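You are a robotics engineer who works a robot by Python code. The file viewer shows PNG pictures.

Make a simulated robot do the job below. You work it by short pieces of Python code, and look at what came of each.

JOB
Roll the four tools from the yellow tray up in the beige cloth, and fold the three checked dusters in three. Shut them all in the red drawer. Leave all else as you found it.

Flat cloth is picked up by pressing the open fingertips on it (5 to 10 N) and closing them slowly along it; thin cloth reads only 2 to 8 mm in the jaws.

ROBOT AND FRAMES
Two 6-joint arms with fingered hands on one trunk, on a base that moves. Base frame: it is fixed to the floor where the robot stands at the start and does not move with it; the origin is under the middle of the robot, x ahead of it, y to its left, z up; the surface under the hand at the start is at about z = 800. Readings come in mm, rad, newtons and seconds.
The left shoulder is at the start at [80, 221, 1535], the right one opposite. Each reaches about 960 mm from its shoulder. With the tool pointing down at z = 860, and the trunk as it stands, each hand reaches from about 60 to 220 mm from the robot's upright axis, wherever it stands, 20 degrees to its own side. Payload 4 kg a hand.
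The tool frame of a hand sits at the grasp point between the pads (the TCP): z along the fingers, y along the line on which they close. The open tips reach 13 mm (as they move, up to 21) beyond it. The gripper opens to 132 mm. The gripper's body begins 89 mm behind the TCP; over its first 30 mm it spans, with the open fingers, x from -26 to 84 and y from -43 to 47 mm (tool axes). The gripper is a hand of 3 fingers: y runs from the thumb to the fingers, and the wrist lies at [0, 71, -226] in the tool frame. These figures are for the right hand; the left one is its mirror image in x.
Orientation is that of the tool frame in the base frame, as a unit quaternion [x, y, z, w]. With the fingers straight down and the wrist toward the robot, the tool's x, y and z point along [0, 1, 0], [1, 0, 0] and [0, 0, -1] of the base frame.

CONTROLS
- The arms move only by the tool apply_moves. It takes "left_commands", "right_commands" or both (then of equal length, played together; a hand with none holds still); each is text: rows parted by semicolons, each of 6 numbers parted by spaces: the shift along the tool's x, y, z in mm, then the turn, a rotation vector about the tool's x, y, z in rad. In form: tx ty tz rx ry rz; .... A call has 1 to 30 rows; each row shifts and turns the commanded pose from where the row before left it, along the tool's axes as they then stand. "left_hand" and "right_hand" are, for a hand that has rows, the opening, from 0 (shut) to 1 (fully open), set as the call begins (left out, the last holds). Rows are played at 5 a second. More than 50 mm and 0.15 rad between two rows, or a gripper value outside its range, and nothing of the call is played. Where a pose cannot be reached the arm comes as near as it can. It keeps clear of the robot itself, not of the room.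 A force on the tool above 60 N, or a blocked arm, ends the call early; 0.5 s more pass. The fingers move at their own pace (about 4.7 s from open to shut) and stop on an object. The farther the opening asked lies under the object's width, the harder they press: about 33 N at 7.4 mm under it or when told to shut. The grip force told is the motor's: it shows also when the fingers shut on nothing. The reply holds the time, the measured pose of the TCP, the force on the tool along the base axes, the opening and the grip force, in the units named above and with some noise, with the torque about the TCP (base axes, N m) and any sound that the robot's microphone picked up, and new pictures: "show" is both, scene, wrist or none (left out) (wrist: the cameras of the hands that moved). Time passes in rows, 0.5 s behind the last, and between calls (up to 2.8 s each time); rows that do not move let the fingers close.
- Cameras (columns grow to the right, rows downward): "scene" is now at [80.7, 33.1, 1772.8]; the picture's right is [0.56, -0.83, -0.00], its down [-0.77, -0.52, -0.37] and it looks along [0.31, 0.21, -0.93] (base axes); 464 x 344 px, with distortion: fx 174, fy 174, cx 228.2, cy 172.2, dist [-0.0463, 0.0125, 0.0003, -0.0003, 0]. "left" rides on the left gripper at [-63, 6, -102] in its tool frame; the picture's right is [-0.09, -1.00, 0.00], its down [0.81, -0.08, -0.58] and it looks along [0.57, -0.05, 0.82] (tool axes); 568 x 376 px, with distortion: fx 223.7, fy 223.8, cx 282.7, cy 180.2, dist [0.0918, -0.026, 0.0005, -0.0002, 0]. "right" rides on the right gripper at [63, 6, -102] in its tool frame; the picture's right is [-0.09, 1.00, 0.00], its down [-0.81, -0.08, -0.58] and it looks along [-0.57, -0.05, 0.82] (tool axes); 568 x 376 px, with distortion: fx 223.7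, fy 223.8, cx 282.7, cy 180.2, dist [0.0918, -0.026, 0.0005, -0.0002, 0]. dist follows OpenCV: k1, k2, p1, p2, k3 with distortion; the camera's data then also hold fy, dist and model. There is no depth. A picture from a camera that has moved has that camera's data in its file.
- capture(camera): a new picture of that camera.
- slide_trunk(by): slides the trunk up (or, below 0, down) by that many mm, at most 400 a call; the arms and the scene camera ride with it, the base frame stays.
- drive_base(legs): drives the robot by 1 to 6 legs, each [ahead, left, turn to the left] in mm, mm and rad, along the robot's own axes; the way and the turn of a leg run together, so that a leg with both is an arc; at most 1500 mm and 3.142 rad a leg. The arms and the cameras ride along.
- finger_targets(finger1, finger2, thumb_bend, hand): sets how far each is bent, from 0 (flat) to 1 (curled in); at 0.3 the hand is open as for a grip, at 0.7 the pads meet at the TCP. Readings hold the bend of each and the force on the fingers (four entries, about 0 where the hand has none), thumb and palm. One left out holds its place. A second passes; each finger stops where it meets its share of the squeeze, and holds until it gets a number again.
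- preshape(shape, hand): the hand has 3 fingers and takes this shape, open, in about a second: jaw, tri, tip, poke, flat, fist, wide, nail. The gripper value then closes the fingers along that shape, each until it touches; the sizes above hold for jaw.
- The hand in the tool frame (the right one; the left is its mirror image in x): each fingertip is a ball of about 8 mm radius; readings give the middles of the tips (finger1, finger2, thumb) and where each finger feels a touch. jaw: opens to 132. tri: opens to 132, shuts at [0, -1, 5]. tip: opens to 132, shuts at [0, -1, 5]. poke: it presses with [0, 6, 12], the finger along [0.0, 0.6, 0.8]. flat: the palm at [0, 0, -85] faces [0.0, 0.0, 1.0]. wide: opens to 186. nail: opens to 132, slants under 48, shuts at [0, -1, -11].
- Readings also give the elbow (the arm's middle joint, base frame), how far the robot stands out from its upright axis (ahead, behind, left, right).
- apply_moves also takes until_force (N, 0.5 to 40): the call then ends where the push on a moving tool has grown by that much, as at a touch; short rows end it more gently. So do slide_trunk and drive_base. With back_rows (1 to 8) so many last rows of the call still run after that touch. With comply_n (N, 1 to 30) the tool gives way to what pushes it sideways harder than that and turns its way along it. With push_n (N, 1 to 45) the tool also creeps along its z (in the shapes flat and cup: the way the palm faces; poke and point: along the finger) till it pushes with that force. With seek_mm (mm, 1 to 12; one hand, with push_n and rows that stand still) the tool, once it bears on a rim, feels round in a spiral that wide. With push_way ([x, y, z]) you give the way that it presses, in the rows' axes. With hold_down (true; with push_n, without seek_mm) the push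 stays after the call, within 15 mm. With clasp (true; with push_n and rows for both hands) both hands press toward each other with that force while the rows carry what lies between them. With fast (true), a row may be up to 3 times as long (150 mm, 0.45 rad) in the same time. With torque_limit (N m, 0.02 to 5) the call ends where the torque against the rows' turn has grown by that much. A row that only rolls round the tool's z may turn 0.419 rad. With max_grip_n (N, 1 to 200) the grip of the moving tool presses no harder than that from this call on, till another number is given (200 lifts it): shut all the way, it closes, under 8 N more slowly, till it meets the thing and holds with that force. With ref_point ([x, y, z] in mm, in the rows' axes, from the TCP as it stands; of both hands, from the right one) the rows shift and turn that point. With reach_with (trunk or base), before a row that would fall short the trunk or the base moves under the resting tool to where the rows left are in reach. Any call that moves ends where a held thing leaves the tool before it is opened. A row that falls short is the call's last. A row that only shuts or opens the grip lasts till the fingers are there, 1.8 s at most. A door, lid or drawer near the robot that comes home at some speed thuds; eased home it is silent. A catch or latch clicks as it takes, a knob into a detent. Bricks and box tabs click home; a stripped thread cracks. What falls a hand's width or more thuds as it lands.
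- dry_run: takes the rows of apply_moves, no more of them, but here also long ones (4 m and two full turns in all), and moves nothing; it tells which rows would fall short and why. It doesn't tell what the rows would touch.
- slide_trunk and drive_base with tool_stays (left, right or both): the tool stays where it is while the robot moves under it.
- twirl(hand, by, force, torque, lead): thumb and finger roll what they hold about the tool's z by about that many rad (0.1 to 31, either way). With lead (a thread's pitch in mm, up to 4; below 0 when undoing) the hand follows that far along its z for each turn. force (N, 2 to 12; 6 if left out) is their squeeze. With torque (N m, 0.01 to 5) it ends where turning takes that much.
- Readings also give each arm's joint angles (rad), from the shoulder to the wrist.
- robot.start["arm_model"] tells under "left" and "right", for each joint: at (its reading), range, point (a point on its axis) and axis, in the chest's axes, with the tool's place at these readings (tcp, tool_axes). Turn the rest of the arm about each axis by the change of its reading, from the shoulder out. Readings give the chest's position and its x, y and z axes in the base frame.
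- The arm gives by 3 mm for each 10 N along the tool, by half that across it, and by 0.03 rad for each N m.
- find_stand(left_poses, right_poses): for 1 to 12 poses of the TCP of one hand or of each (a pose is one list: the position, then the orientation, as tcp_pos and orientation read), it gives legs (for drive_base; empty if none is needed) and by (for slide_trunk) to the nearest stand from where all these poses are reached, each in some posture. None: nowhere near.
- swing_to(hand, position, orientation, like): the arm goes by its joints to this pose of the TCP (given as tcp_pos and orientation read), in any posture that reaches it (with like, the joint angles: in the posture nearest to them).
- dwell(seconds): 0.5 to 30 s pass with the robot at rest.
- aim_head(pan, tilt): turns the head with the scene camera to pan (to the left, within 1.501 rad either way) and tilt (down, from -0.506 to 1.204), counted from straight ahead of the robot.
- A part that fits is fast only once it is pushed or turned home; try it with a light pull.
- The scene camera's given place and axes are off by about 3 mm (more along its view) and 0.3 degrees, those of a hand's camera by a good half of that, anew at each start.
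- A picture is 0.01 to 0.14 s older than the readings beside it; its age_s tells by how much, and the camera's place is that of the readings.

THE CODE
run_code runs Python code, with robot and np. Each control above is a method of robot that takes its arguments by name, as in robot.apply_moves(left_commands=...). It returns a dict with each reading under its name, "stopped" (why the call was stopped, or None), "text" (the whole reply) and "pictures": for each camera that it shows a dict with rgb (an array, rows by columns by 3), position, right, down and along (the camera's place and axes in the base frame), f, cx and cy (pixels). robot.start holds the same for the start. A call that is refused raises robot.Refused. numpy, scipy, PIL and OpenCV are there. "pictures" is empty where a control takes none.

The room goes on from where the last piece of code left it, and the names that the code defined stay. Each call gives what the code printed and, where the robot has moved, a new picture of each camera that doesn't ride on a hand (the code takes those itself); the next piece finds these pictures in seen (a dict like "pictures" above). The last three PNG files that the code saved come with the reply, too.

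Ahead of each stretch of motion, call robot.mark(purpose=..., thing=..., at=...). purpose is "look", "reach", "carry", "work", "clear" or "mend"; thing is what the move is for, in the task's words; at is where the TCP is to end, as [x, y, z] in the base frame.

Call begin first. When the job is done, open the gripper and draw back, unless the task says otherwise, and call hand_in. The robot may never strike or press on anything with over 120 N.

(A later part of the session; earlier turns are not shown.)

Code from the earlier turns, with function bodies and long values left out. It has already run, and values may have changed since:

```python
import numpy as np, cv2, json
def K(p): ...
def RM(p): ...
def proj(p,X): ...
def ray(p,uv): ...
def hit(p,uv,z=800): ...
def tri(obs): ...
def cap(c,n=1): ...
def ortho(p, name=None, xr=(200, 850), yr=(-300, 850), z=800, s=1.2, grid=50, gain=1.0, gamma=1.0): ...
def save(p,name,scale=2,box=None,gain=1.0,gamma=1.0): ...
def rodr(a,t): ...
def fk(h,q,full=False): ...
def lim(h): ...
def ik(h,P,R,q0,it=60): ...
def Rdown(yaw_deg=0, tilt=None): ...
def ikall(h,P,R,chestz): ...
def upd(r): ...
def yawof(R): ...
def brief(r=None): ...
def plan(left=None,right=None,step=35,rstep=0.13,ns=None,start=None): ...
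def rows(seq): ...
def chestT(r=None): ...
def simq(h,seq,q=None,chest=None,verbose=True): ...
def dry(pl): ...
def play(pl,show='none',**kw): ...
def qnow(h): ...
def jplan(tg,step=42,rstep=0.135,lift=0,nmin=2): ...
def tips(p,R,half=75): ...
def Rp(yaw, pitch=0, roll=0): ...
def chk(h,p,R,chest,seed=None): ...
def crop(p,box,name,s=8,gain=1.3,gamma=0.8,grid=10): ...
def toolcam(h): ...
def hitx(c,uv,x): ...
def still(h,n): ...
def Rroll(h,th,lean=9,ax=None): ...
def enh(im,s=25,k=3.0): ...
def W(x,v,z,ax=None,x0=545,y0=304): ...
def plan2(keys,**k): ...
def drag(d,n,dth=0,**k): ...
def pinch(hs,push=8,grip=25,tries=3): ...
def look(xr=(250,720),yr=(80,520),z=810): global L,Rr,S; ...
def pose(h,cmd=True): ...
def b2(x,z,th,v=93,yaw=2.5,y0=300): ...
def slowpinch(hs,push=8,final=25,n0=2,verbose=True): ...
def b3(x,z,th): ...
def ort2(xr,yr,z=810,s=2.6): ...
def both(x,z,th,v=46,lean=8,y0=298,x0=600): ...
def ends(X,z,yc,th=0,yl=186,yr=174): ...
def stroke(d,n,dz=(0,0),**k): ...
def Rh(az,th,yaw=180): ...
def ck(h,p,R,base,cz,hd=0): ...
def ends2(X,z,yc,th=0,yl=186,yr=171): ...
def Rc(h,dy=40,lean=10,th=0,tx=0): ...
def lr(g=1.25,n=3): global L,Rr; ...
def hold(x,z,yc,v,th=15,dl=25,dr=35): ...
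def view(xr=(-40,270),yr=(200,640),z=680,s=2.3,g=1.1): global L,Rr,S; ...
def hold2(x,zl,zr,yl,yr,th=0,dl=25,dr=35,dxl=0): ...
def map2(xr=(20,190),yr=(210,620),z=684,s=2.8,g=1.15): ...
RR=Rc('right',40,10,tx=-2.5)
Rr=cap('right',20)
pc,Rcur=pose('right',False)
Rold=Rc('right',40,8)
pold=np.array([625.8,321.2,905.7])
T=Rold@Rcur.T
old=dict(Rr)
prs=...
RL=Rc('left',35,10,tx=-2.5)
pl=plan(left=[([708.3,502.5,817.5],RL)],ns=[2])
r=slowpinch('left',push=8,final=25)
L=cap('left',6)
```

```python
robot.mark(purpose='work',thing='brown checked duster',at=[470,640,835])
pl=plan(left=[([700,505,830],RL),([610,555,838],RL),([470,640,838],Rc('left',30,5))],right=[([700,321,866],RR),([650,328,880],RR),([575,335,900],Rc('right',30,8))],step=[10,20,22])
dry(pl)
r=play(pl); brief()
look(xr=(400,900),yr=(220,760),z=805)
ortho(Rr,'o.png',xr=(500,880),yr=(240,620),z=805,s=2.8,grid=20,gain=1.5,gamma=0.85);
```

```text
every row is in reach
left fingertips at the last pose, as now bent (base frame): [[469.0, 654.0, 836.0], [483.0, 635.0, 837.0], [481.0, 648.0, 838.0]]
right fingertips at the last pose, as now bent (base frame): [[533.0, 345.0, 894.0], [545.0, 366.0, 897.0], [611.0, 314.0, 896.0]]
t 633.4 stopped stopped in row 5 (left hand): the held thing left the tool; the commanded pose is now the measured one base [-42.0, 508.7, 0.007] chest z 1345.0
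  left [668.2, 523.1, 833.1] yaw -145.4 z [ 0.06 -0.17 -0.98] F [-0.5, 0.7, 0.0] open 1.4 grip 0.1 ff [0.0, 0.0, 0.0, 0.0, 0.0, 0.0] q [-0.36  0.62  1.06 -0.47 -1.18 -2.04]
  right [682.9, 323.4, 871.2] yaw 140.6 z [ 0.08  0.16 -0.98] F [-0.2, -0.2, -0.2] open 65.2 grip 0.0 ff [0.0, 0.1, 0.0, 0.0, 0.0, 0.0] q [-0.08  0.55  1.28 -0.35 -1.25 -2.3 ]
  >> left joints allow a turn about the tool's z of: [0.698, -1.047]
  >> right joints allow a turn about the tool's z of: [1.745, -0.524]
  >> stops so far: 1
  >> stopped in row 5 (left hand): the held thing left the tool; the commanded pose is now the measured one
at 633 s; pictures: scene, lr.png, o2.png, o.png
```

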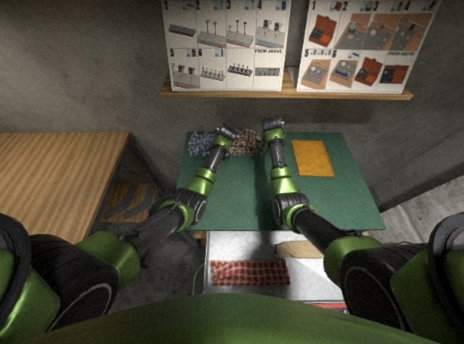

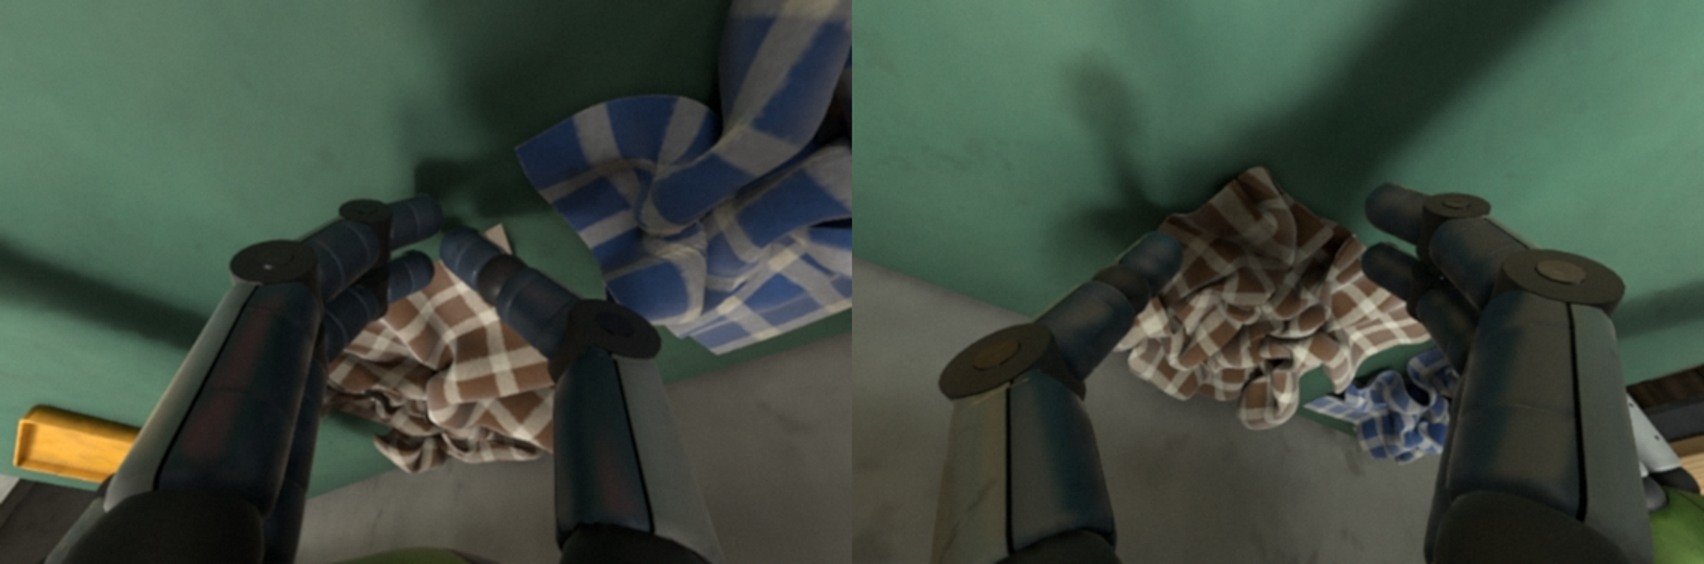

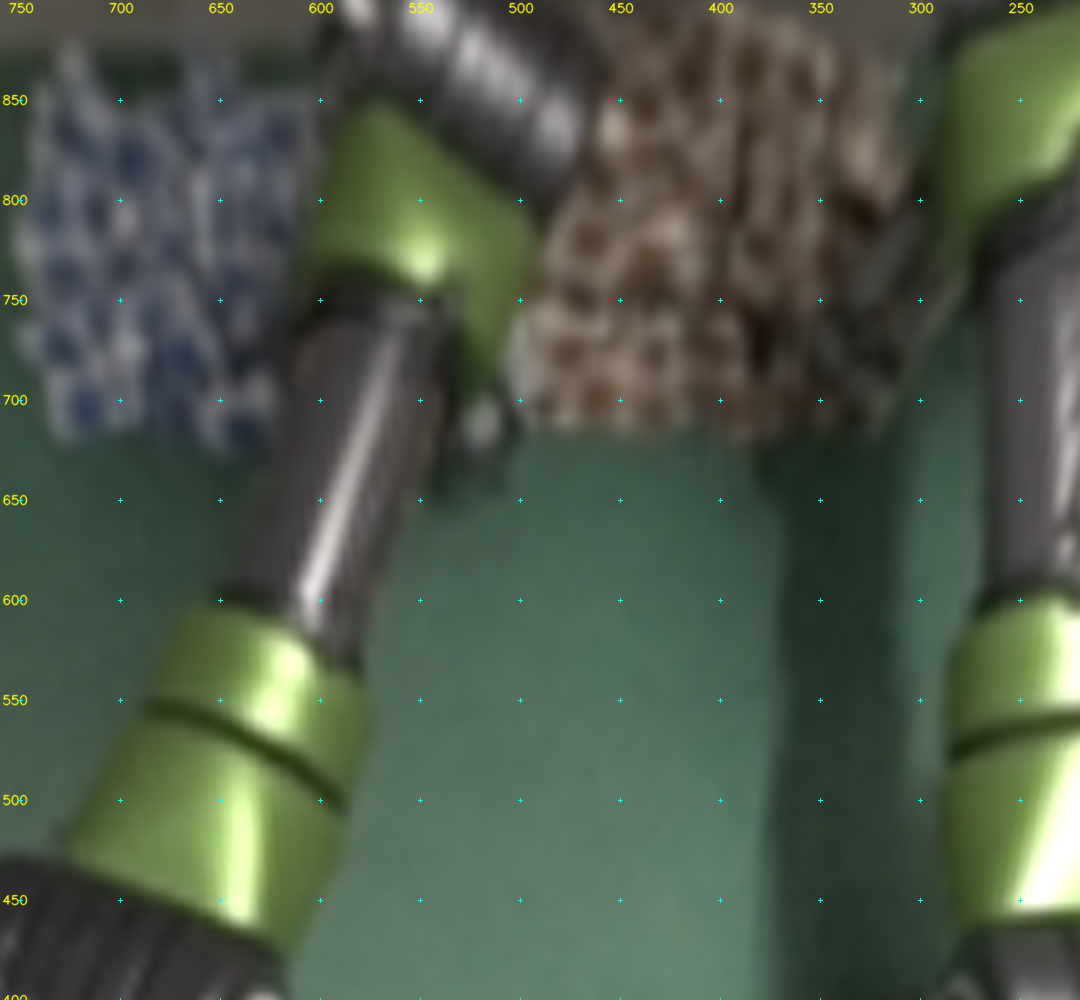

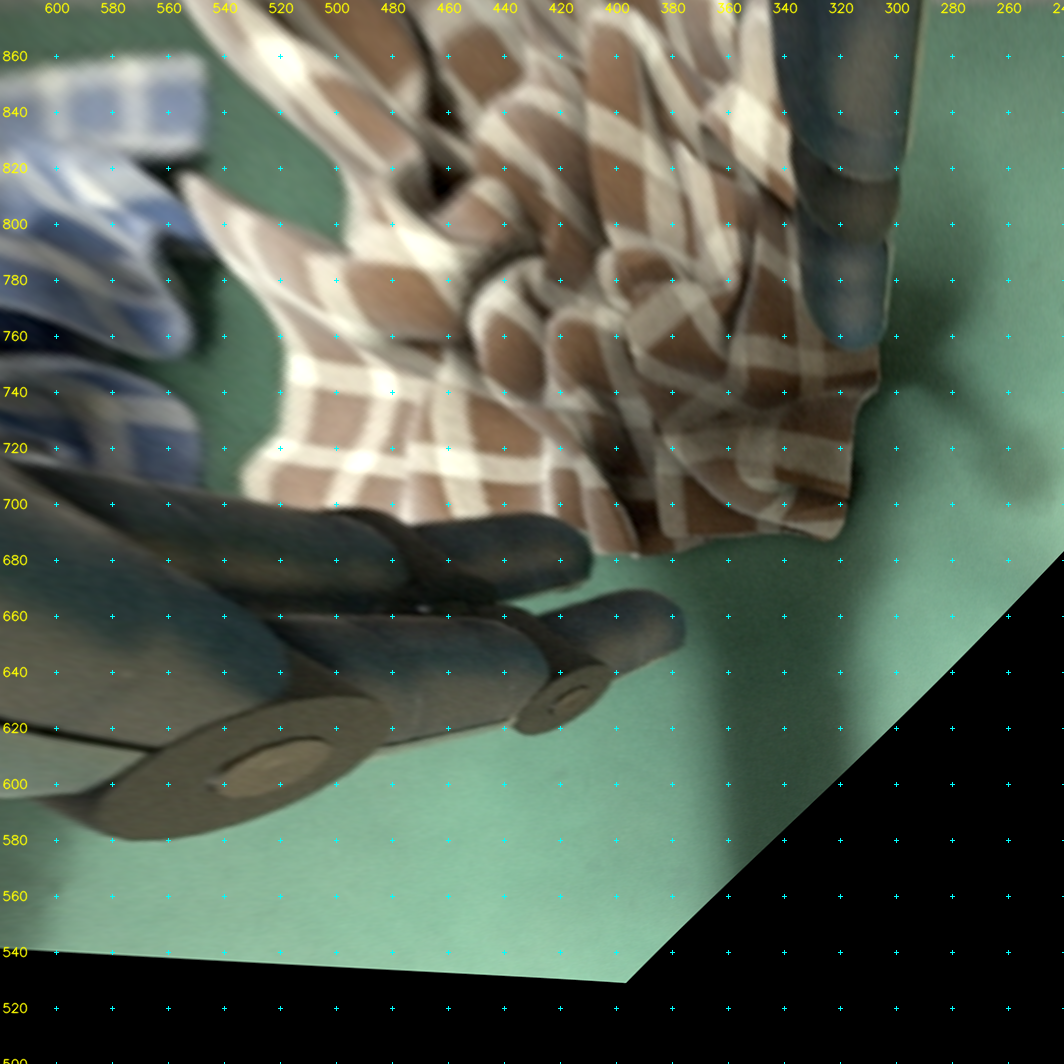

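```python
robot.mark(purpose='mend',thing='brown checked duster',at=[708,505,815])
RL=Rc('left',35,10,tx=-2.5)
pl=plan(left=[([690,512,840],RL),([703,507,838],RL)],ns=[5,5])
r=play(pl,left_hand=0.46,max_grip_n=25); brief()
L=cap('left',10); crop(L,(170,60,420,260),'a.png',5,1.6,0.85,10)
ortho(L,'o.png',xr=(660,800),yr=(420,570),z=802,s=6,grid=10,gain=1.7,gamma=0.85);
```

```text
t 636.5 stopped None base [-42.0, 508.7, 0.007] chest z 1345.0
  left [704.6, 507.4, 837.8] yaw -145.4 z [ 0.06 -0.17 -0.98] F [-1.1, 0.2, -0.2] open 60.3 grip 0.0 ff [0.0, 0.0, 0.0, 0.0, 0.2, 0.0] q [-0.36  0.78  0.79 -0.5  -1.09 -1.98]
  right [683.0, 322.9, 871.1] yaw 140.6 z [ 0.08  0.16 -0.98] F [-0.5, -0.1, -0.1] open 65.2 grip 0.1 ff [0.1, 0.1, 0.0, 0.0, 0.0, 0.0] q [-0.08  0.55  1.28 -0.35 -1.25 -2.3 ]
  >> left joints allow a turn about the tool's z of: [0.698, -0.349]
  >> stops so far: 1
at 636 s; pictures: scene, a.png, o.png
```

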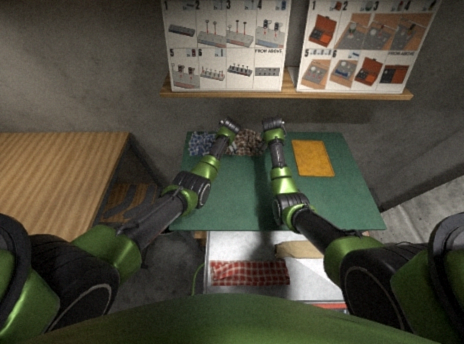

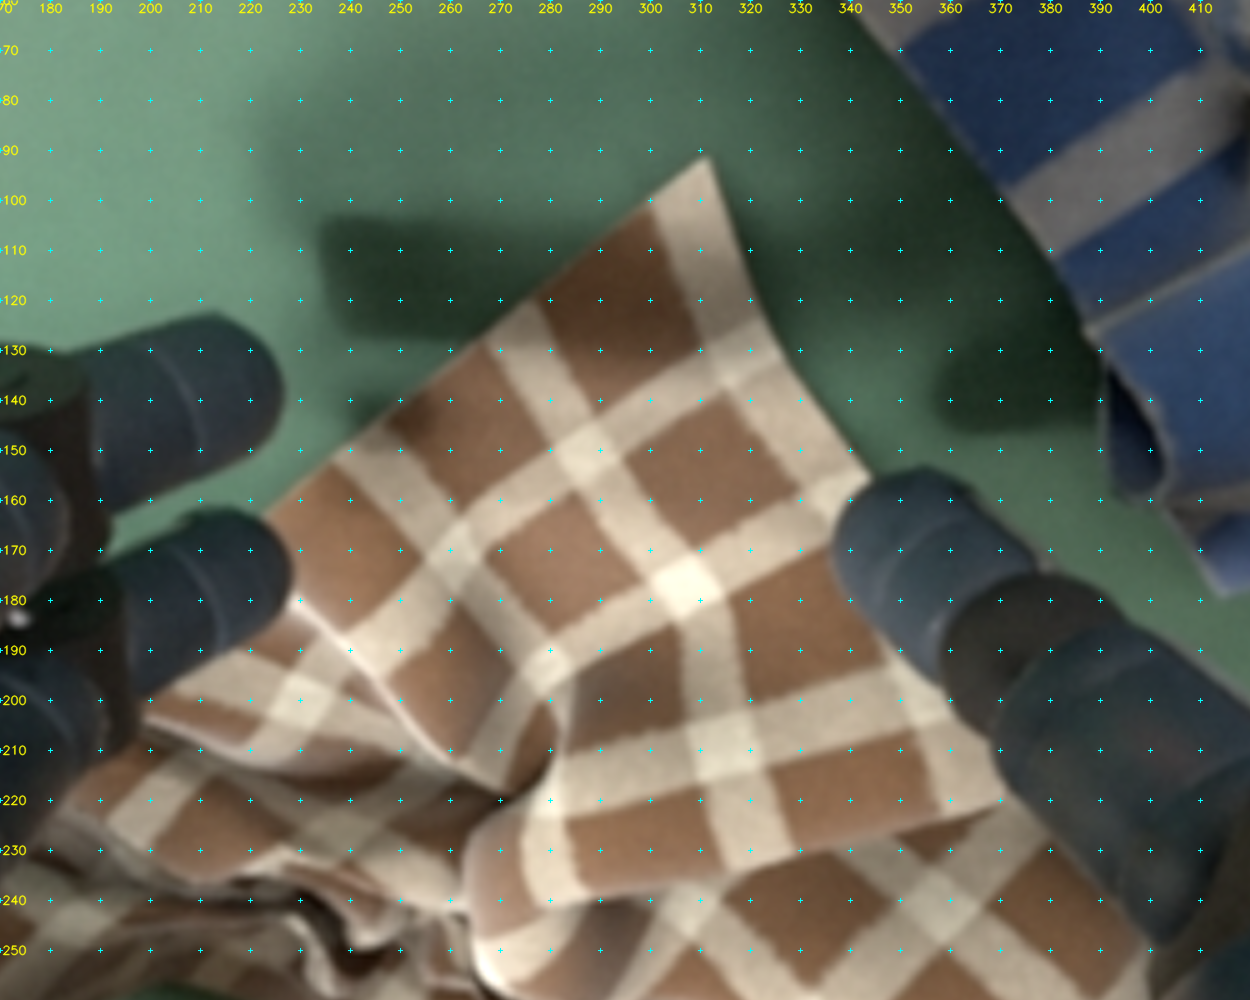

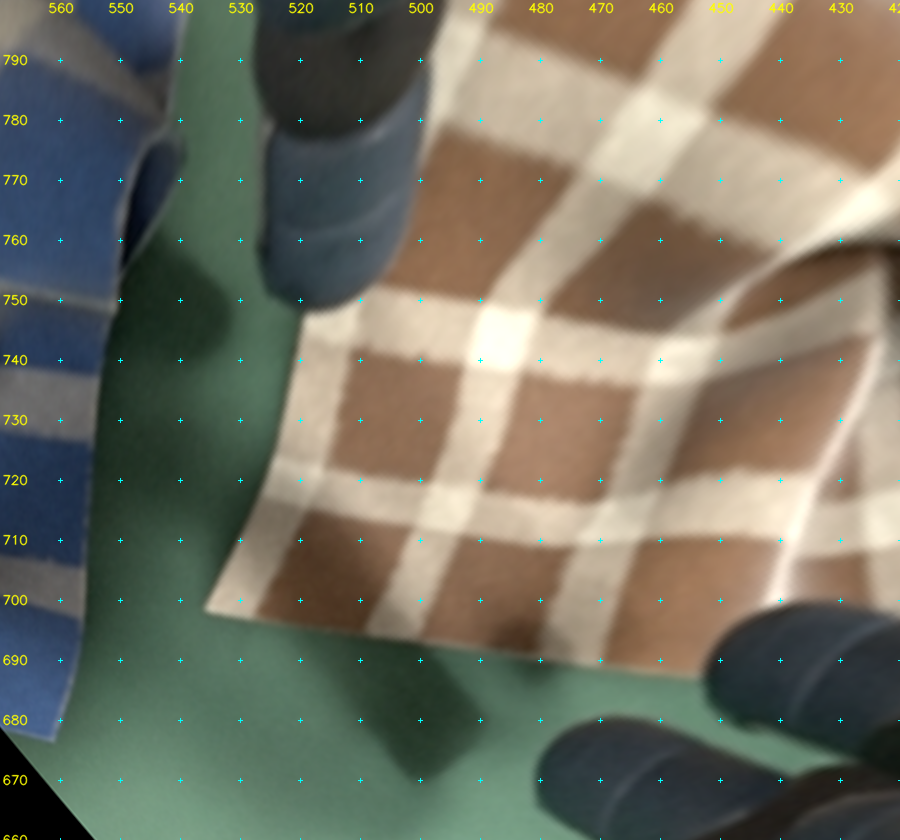

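```python
RL=Rc('left',32,0,tx=-1)
pl=plan(left=[([714,508,826],RL),([715.3,508,817.5],RL)],ns=[4,2])
r=play(pl,left_hand=0.45); brief()
r=slowpinch('left',push=8,final=25); brief()
L=cap('left',6); crop(L,(170,60,420,260),'a.png',5,1.6,0.85,10)
```

```text
t 638.0 stopped None base [-42.0, 508.7, 0.007] chest z 1345.2
  left [713.7, 506.5, 827.6] yaw -147.6 z [ 0.   -0.05 -1.  ] F [-0.7, 0.6, -0.1] open 59.4 grip 0.0 ff [0.0, 0.1, 0.0, 0.0, 0.0, 0.0] q [-0.39  1.06  0.21 -0.66 -0.92 -1.86]
  right [683.1, 323.1, 871.0] yaw 140.6 z [ 0.08  0.16 -0.98] F [-0.5, 0.0, 0.1] open 65.2 grip 0.0 ff [0.0, 0.0, 0.1, 0.0, 0.1, 0.0] q [-0.08  0.55  1.28 -0.35 -1.25 -2.3 ]
  >> left hand out of reach, approached as far as the arm can: row 4 (row 4: the arm is stretched; short by 4.0 mm and 0.035 rad)
  >> left joints allow a turn about the tool's z of: [0.0, 0.0]
  >> stops so far: 1
  slow 0  [(0.0, 3.2, 0.4)]
  firm  [(0.0, 3.2, 0.2)]
t 642.0 stopped None base [-42.0, 508.7, 0.007] chest z 1345.2
  left [710.9, 507.2, 821.8] yaw -147.6 z [ 0.   -0.04 -1.  ] F [-0.4, 0.6, 0.2] open 0.0 grip 3.2 ff [0.0, 0.1, 0.0, 0.1, 0.1, 0.1] q [-0.39  1.05  0.22 -0.67 -0.92 -1.85]
  right [683.1, 323.2, 871.0] yaw 140.6 z [ 0.08  0.16 -0.98] F [-0.5, -0.1, -0.1] open 65.2 grip 0.0 ff [0.0, 0.1, 0.1, 0.0, 0.0, 0.0] q [-0.08  0.55  1.28 -0.35 -1.25 -2.3 ]
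  >> left hand out of reach, approached as far as the arm can: row 2 (row 2: the arm is stretched; short by 0.0 mm and 0.0 rad)
  >> left joints allow a turn about the tool's z of: [0.698, 0.0]
  >> stops so far: 1
at 642 s; pictures: scene, a.png
```

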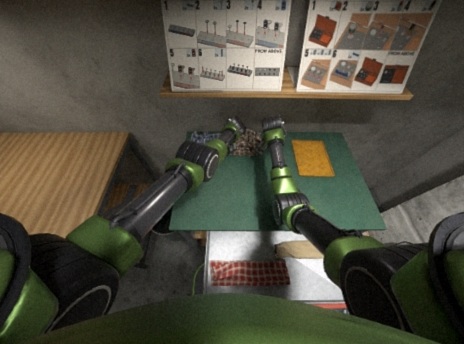

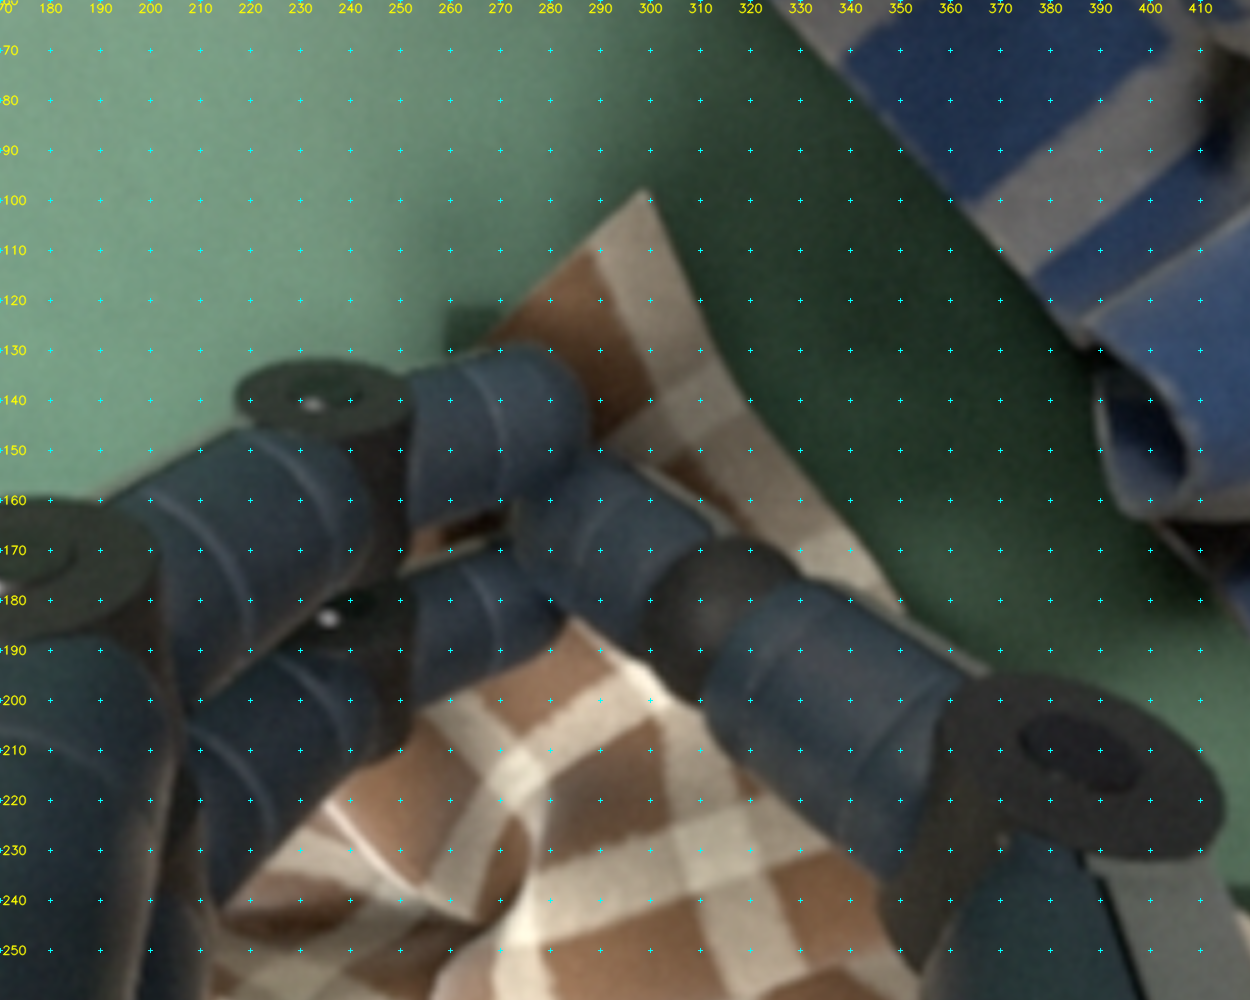

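```python
r=upd(robot.slide_trunk(by=-45,tool_stays='both'))
pl=plan(left=[([714,508,824],RL),([715.3,508,817.5],RL)],ns=[9,2])
print(dry(pl))
r=play(pl,left_hand=0.45,max_grip_n=25); brief()
L=cap('left',6); crop(L,(170,60,420,260),'a.png',5,1.6,0.85,10)
```

```text
left hand would fall short: row 10 (row 10: the arm is stretched; short by 5.0 mm and 0.0 rad; the last pose is in reach with the trunk moved by -50.0 mm; with reach_with the robot looks for a place from which the rows are in reach)
left fingertips at the last pose, as now bent (base frame): [[701.0, 515.0, 814.0], [714.0, 496.0, 814.0], [716.0, 510.0, 816.0]]
None
t 644.9 stopped None base [-42.0, 508.7, 0.007] chest z 1344.5
  left [710.2, 508.9, 825.5] yaw -148.0 z [-0.   -0.02 -1.  ] F [-0.5, 0.3, 0.0] open 59.2 grip 0.1 ff [0.0, 0.0, 0.0, 0.0, 0.1, 0.0] q [-0.4   1.04  0.24 -0.68 -0.95 -1.87]
  right [683.2, 323.2, 871.0] yaw 140.6 z [ 0.08  0.16 -0.98] F [-0.4, 0.2, 0.1] open 65.2 grip 0.1 ff [0.1, 0.0, 0.0, 0.0, 0.0, 0.1] q [-0.08  0.55  1.28 -0.35 -1.25 -2.3 ]
  >> left hand out of reach, approached as far as the arm can: row 10 (row 10: the arm is stretched; short by 5.0 mm and 0.0 rad)
  >> left joints allow a turn about the tool's z of: [0.698, 0.0]
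  >> stops so far: 1
at 645 s; pictures: scene, a.png
```

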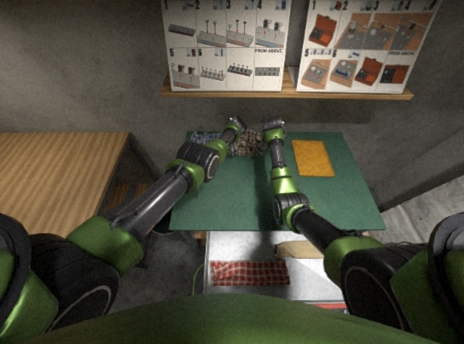

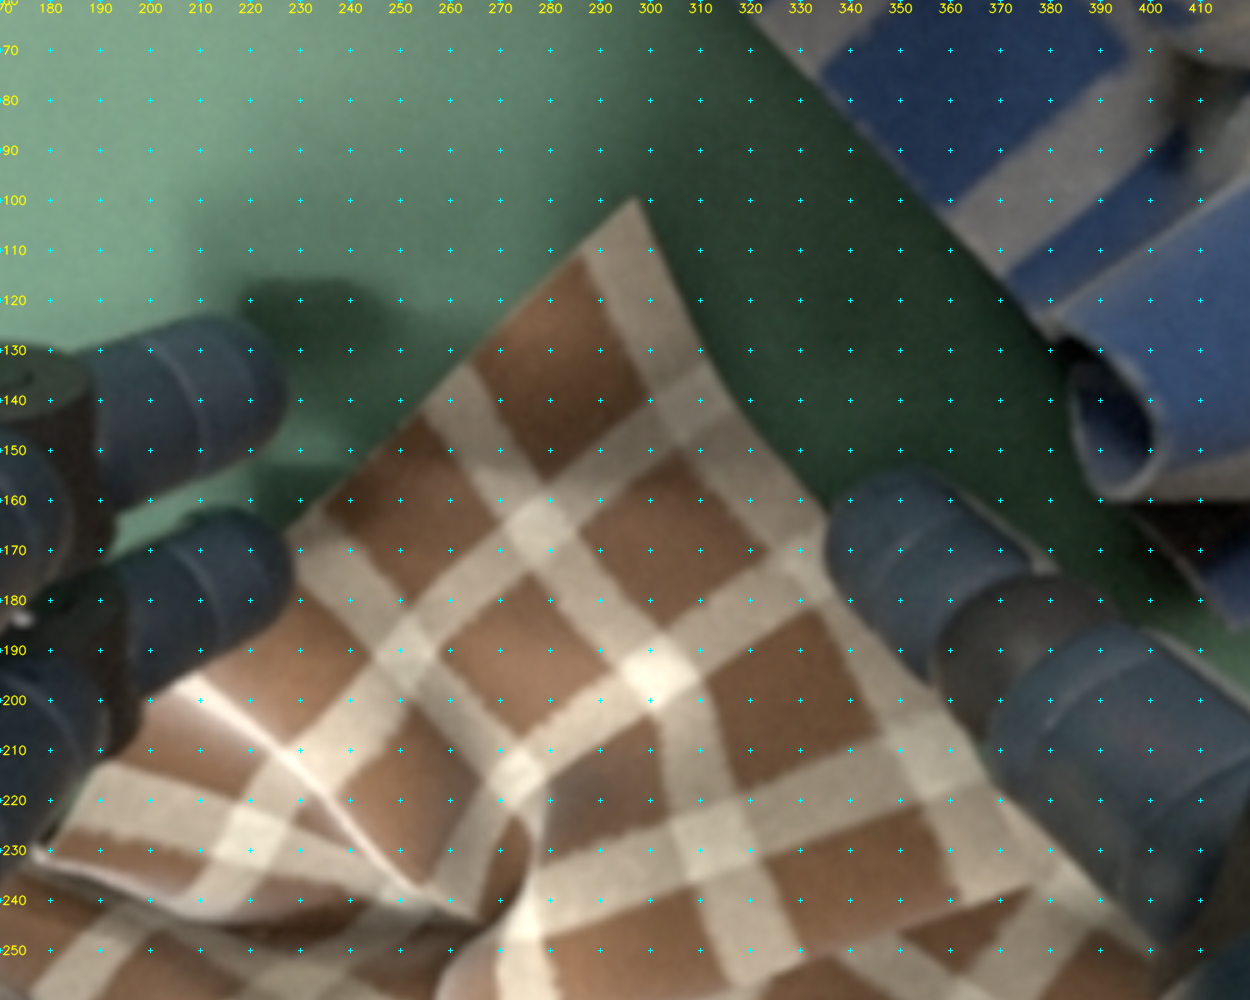

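```python
r=upd(robot.slide_trunk(by=-50,tool_stays='both')); brief()
```

```text
t 646.3 stopped None base [-42.0, 508.7, 0.007] chest z 1295.3
  left [707.6, 510.0, 826.7] yaw -148.2 z [-0.   -0.02 -1.  ] F [-0.5, 0.6, -0.1] open 59.2 grip 0.1 ff [0.1, 0.1, 0.0, 0.0, 0.0, 0.0] q [-0.4   0.89  0.7  -0.58 -1.2  -2.08]
  right [683.3, 322.9, 871.6] yaw 140.6 z [ 0.08  0.16 -0.98] F [-0.2, 0.1, 0.1] open 65.2 grip 0.1 ff [0.0, 0.0, 0.0, 0.0, 0.0, 0.0] q [-0.08  0.58  1.38 -0.34 -1.37 -2.34]
  >> stops so far: 1
at 646 s; pictures: scene
```

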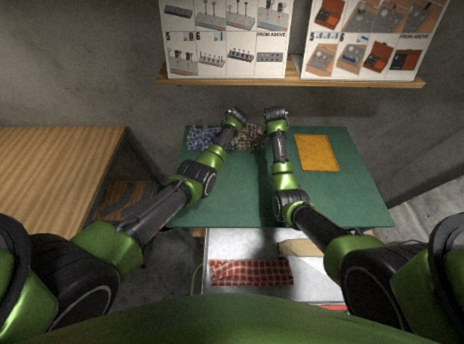

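```python
pl=plan(left=[([715.5,507.5,817.5],RL)],ns=[3])
d=dry(pl)
r=play(pl); brief()
if abs(r['left_tcp_pos'][2]-817.5)<2:
    r=slowpinch('left',push=8,final=25); brief()
L=cap('left',6); crop(L,(170,60,420,260),'a.png',5,1.6,0.85,10)
```

```text
every row is in reach
left fingertips at the last pose, as now bent (base frame): [[677.0, 497.0, 813.0], [689.0, 477.0, 813.0], [747.0, 527.0, 813.0]]
t 648.1 stopped None base [-42.0, 508.7, 0.007] chest z 1295.5
  left [715.2, 506.6, 817.5] yaw -148.2 z [-0.01 -0.01 -1.  ] F [-0.3, 0.3, -0.2] open 59.2 grip 0.0 ff [0.1, 0.1, 0.0, 0.0, 0.0, 0.0] q [-0.4   0.98  0.5  -0.61 -1.12 -2.02]
  right [683.2, 323.2, 871.1] yaw 140.6 z [ 0.08  0.16 -0.98] F [-0.5, -0.2, 0.4] open 65.2 grip 0.1 ff [0.1, 0.1, 0.0, 0.0, 0.0, 0.0] q [-0.08  0.58  1.38 -0.34 -1.37 -2.34]
  >> left joints allow a turn about the tool's z of: [0.698, 0.0]
  >> stops so far: 1
  slow 0  [(20.0, 7.4, 7.8)]
  firm  [(13.0, 24.9, 3.1)]
t 657.1 stopped None base [-42.0, 508.7, 0.007] chest z 1295.5
  left [715.6, 506.7, 811.8] yaw -148.2 z [-0.01 -0.   -1.  ] F [1.2, 0.9, 3.1] open 13.0 grip 24.9 ff [5.4, 0.0, 0.1, 0.0, 0.1, 0.0] q [-0.4   1.    0.44 -0.62 -1.09 -1.99]
  right [683.1, 323.2, 871.3] yaw 140.6 z [ 0.08  0.16 -0.98] F [-0.2, 0.2, 0.4] open 65.2 grip 0.0 ff [0.0, 0.0, 0.0, 0.0, 0.0, 0.0] q [-0.08  0.58  1.38 -0.34 -1.37 -2.34]
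  >> left joints allow a turn about the tool's z of: [0.698, 0.0]
  >> stops so far: 1
at 657 s; pictures: scene, a.png
```

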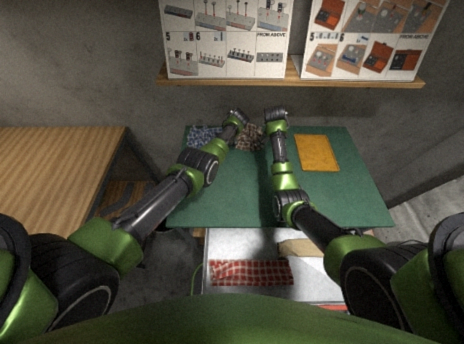

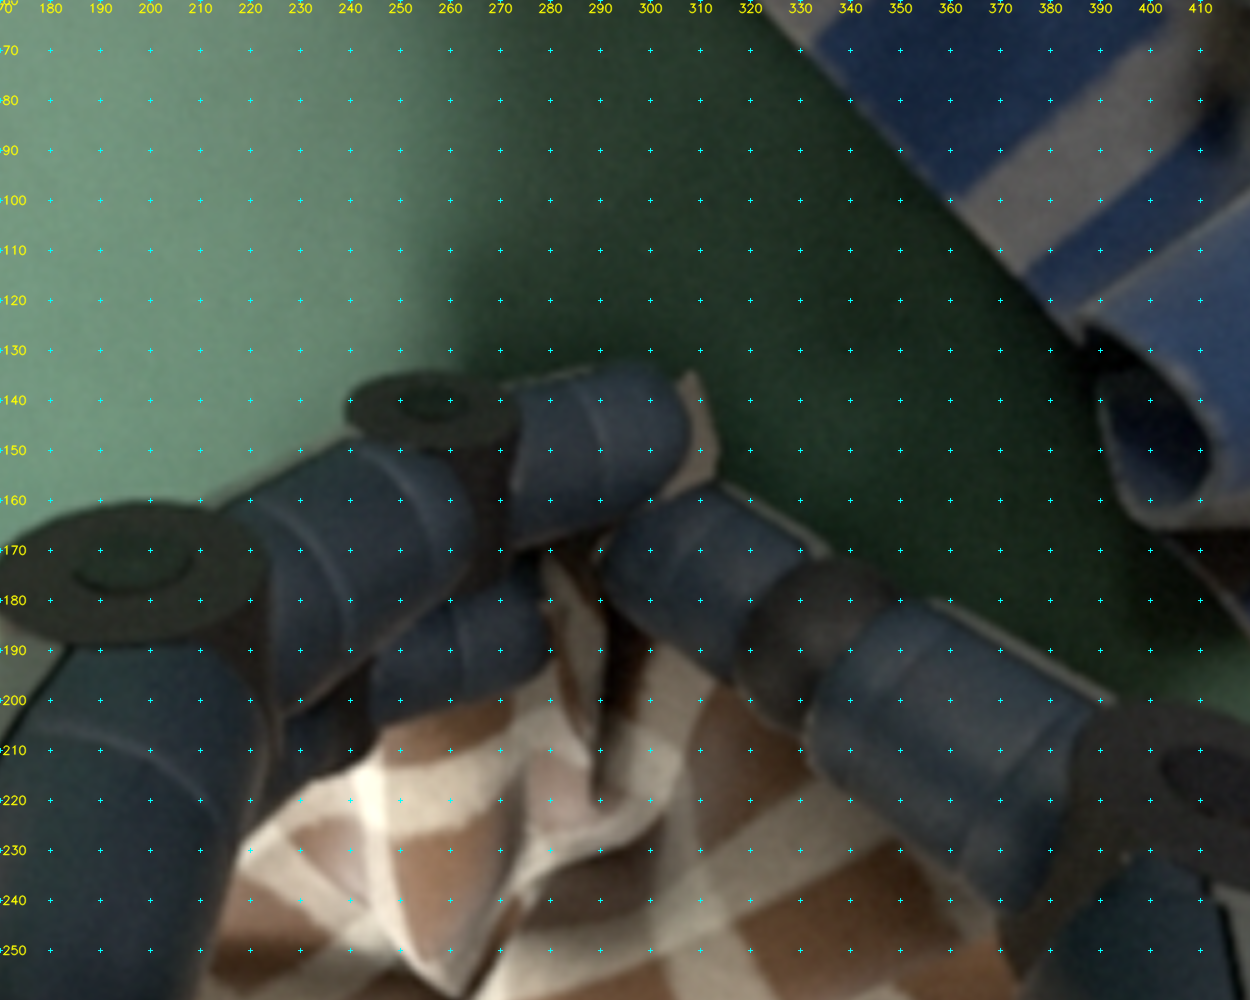

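```python
robot.mark(purpose='work',thing='brown checked duster',at=[470,640,838])
RR=Rc('right',40,10,tx=-2.5)
pl=plan(left=[([712,508,826],RL),([610,558,838],RL),([470,640,838],RL)],right=[([681,323,873],RR),([645,328,884],RR),([575,335,900],Rc('right',30,8))],step=[6,18,22])
dry(pl)
r=play(pl); brief()
look(xr=(400,900),yr=(220,760),z=805)
ortho(Rr,'o.png',xr=(500,880),yr=(240,620),z=805,s=2.8,grid=20,gain=1.5,gamma=0.85);
```

```text
every row is in reach
left fingertips at the last pose, as now bent (base frame): [[467.0, 653.0, 834.0], [469.0, 626.0, 837.0], [479.0, 646.0, 837.0]]
right fingertips at the last pose, as now bent (base frame): [[533.0, 346.0, 893.0], [545.0, 367.0, 897.0], [611.0, 315.0, 896.0]]
t 662.5 stopped None base [-42.0, 508.7, 0.007] chest z 1295.5
  left [468.5, 639.6, 837.2] yaw -147.6 z [-0.01 -0.01 -1.  ] F [-0.3, 0.0, 0.2] open 11.0 grip 25.0 ff [0.0, 0.0, 0.0, 0.1, 0.1, 0.0] q [-0.32  0.11  1.99 -0.51 -1.61 -2.4 ]
  right [574.9, 335.5, 899.5] yaw 150.1 z [ 0.07  0.12 -0.99] F [-0.3, 0.4, 0.4] open 65.2 grip 0.2 ff [0.1, 0.0, 0.0, 0.1, 0.0, 0.0] q [-0.12  0.34  1.86 -0.3  -1.54 -2.54]
  >> left joints allow a turn about the tool's z of: [0.524, -0.698]
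  >> right joints allow a turn about the tool's z of: [0.873, -0.349]
  >> stops so far: 1
at 662 s; pictures: scene, lr.png, o2.png, o.png
```

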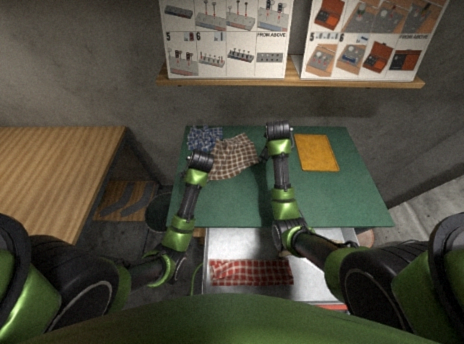

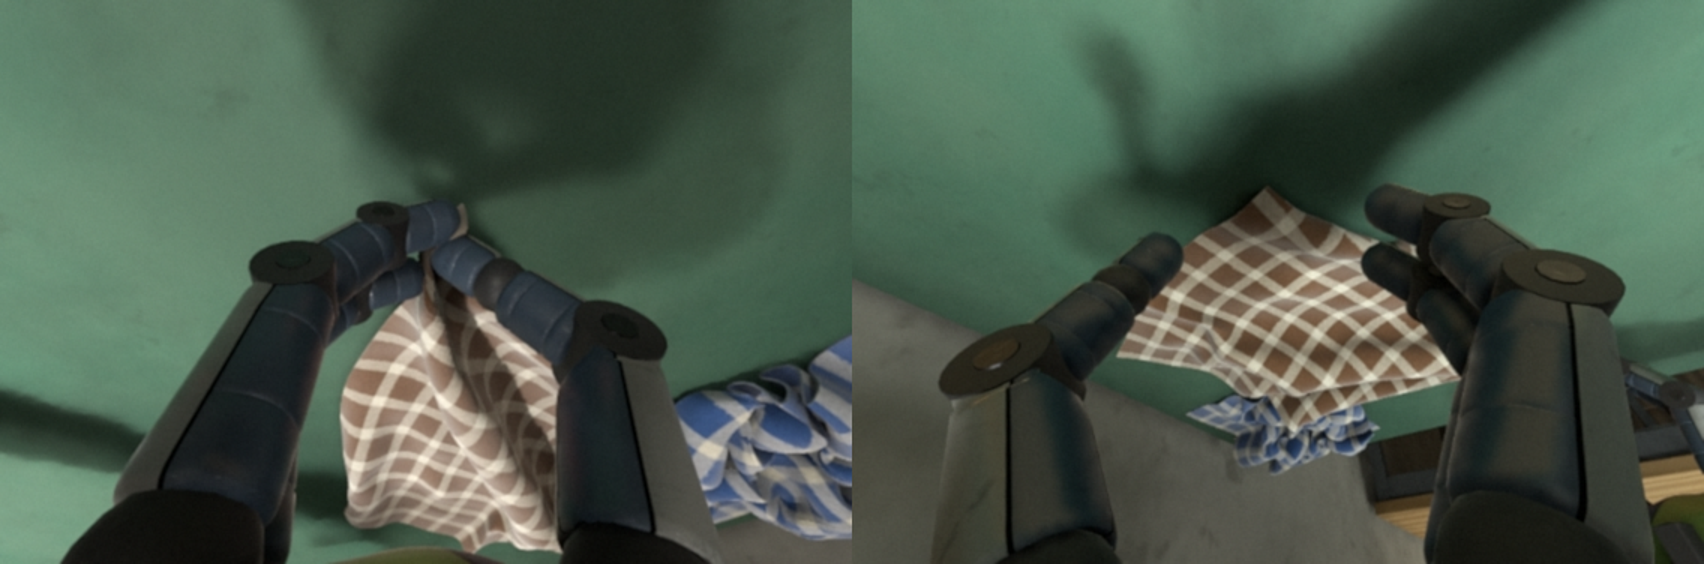

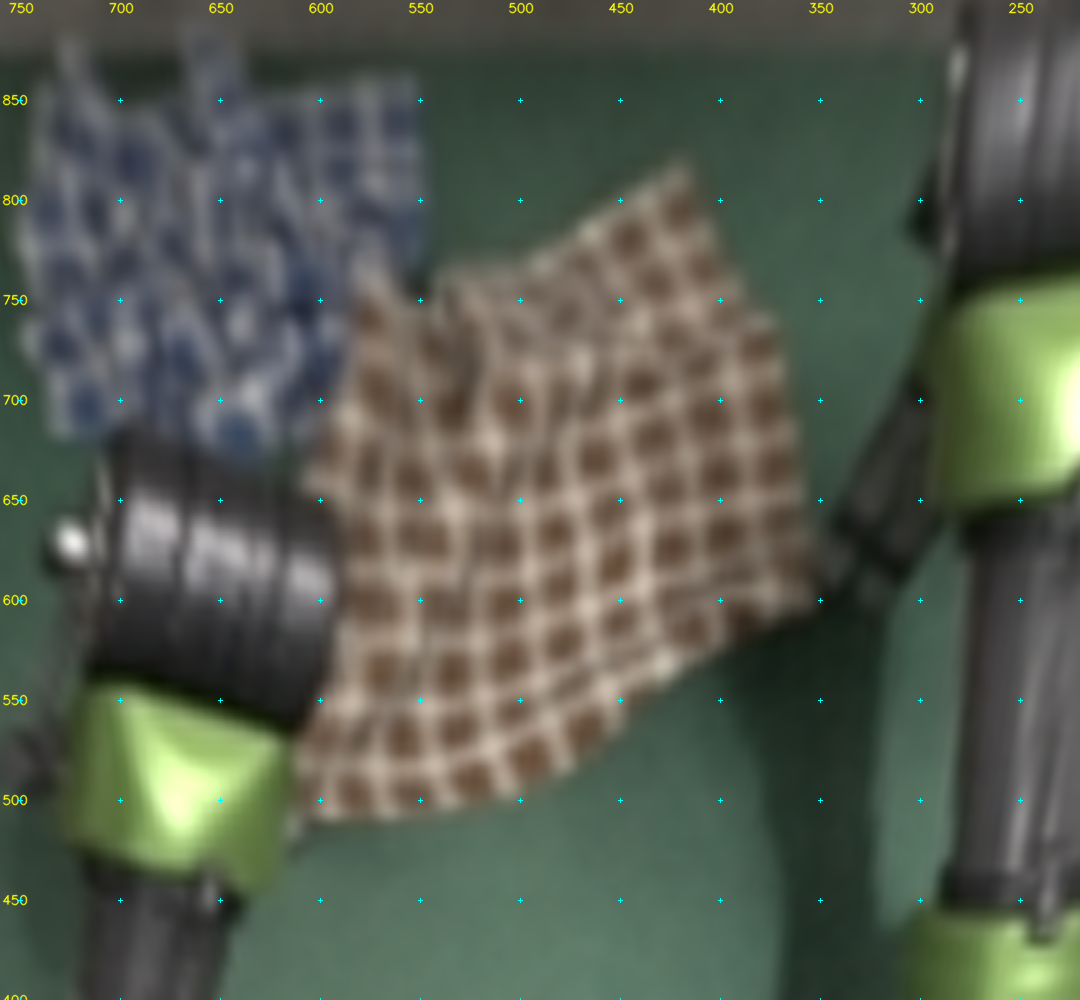

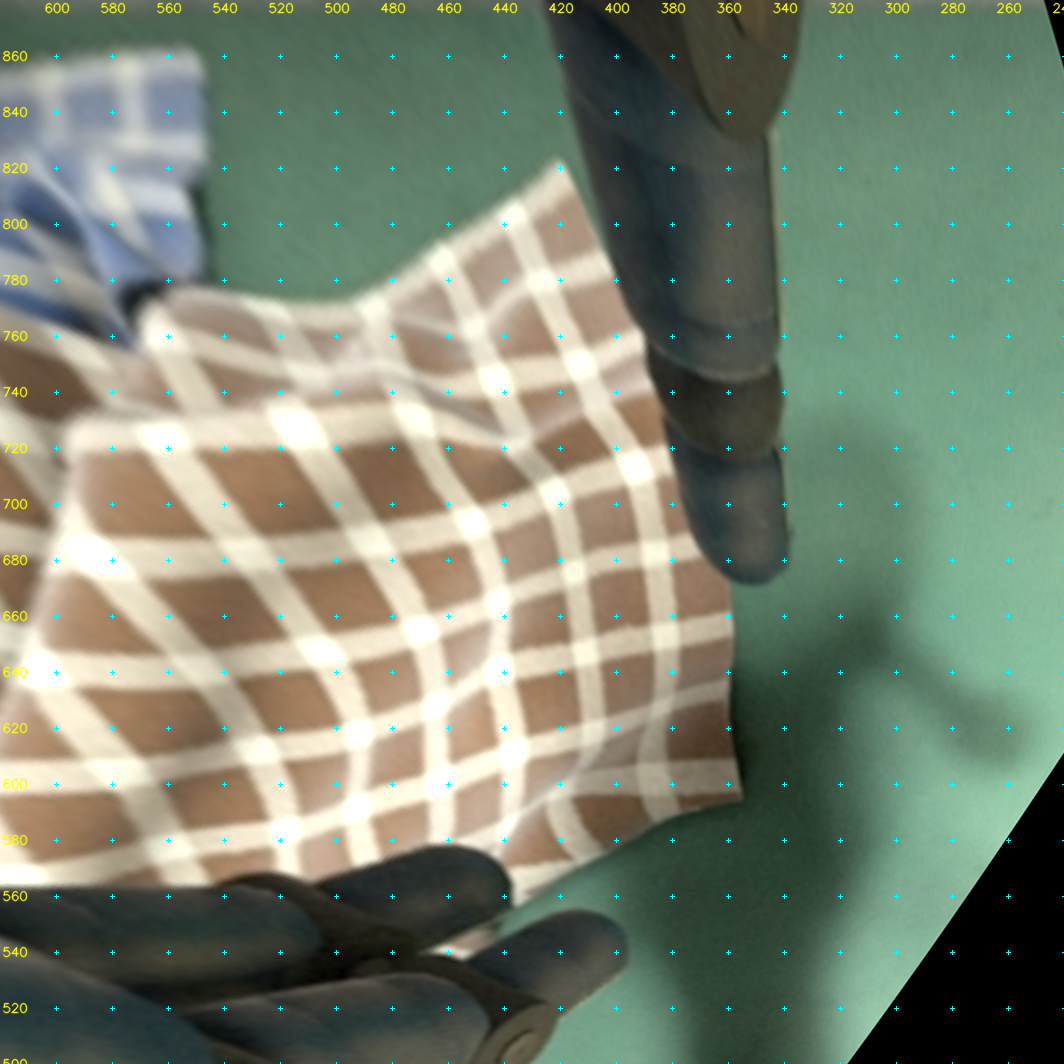

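```python
Rr=cap('right',30); L=cap('left',30); S=cap('scene',30)
crop(Rr,(220,105,370,205),'a.png',10,1.7,0.8,10)
crop(L,(215,170,385,376),'b.png',5,1.3,0.9,10)
ortho(S,'o2.png',xr=(440,860),yr=(320,680),z=808,s=2.6,grid=20,gain=1.5,gamma=0.9);
```

```text
at 662 s; pictures: a.png, b.png, o2.png
```

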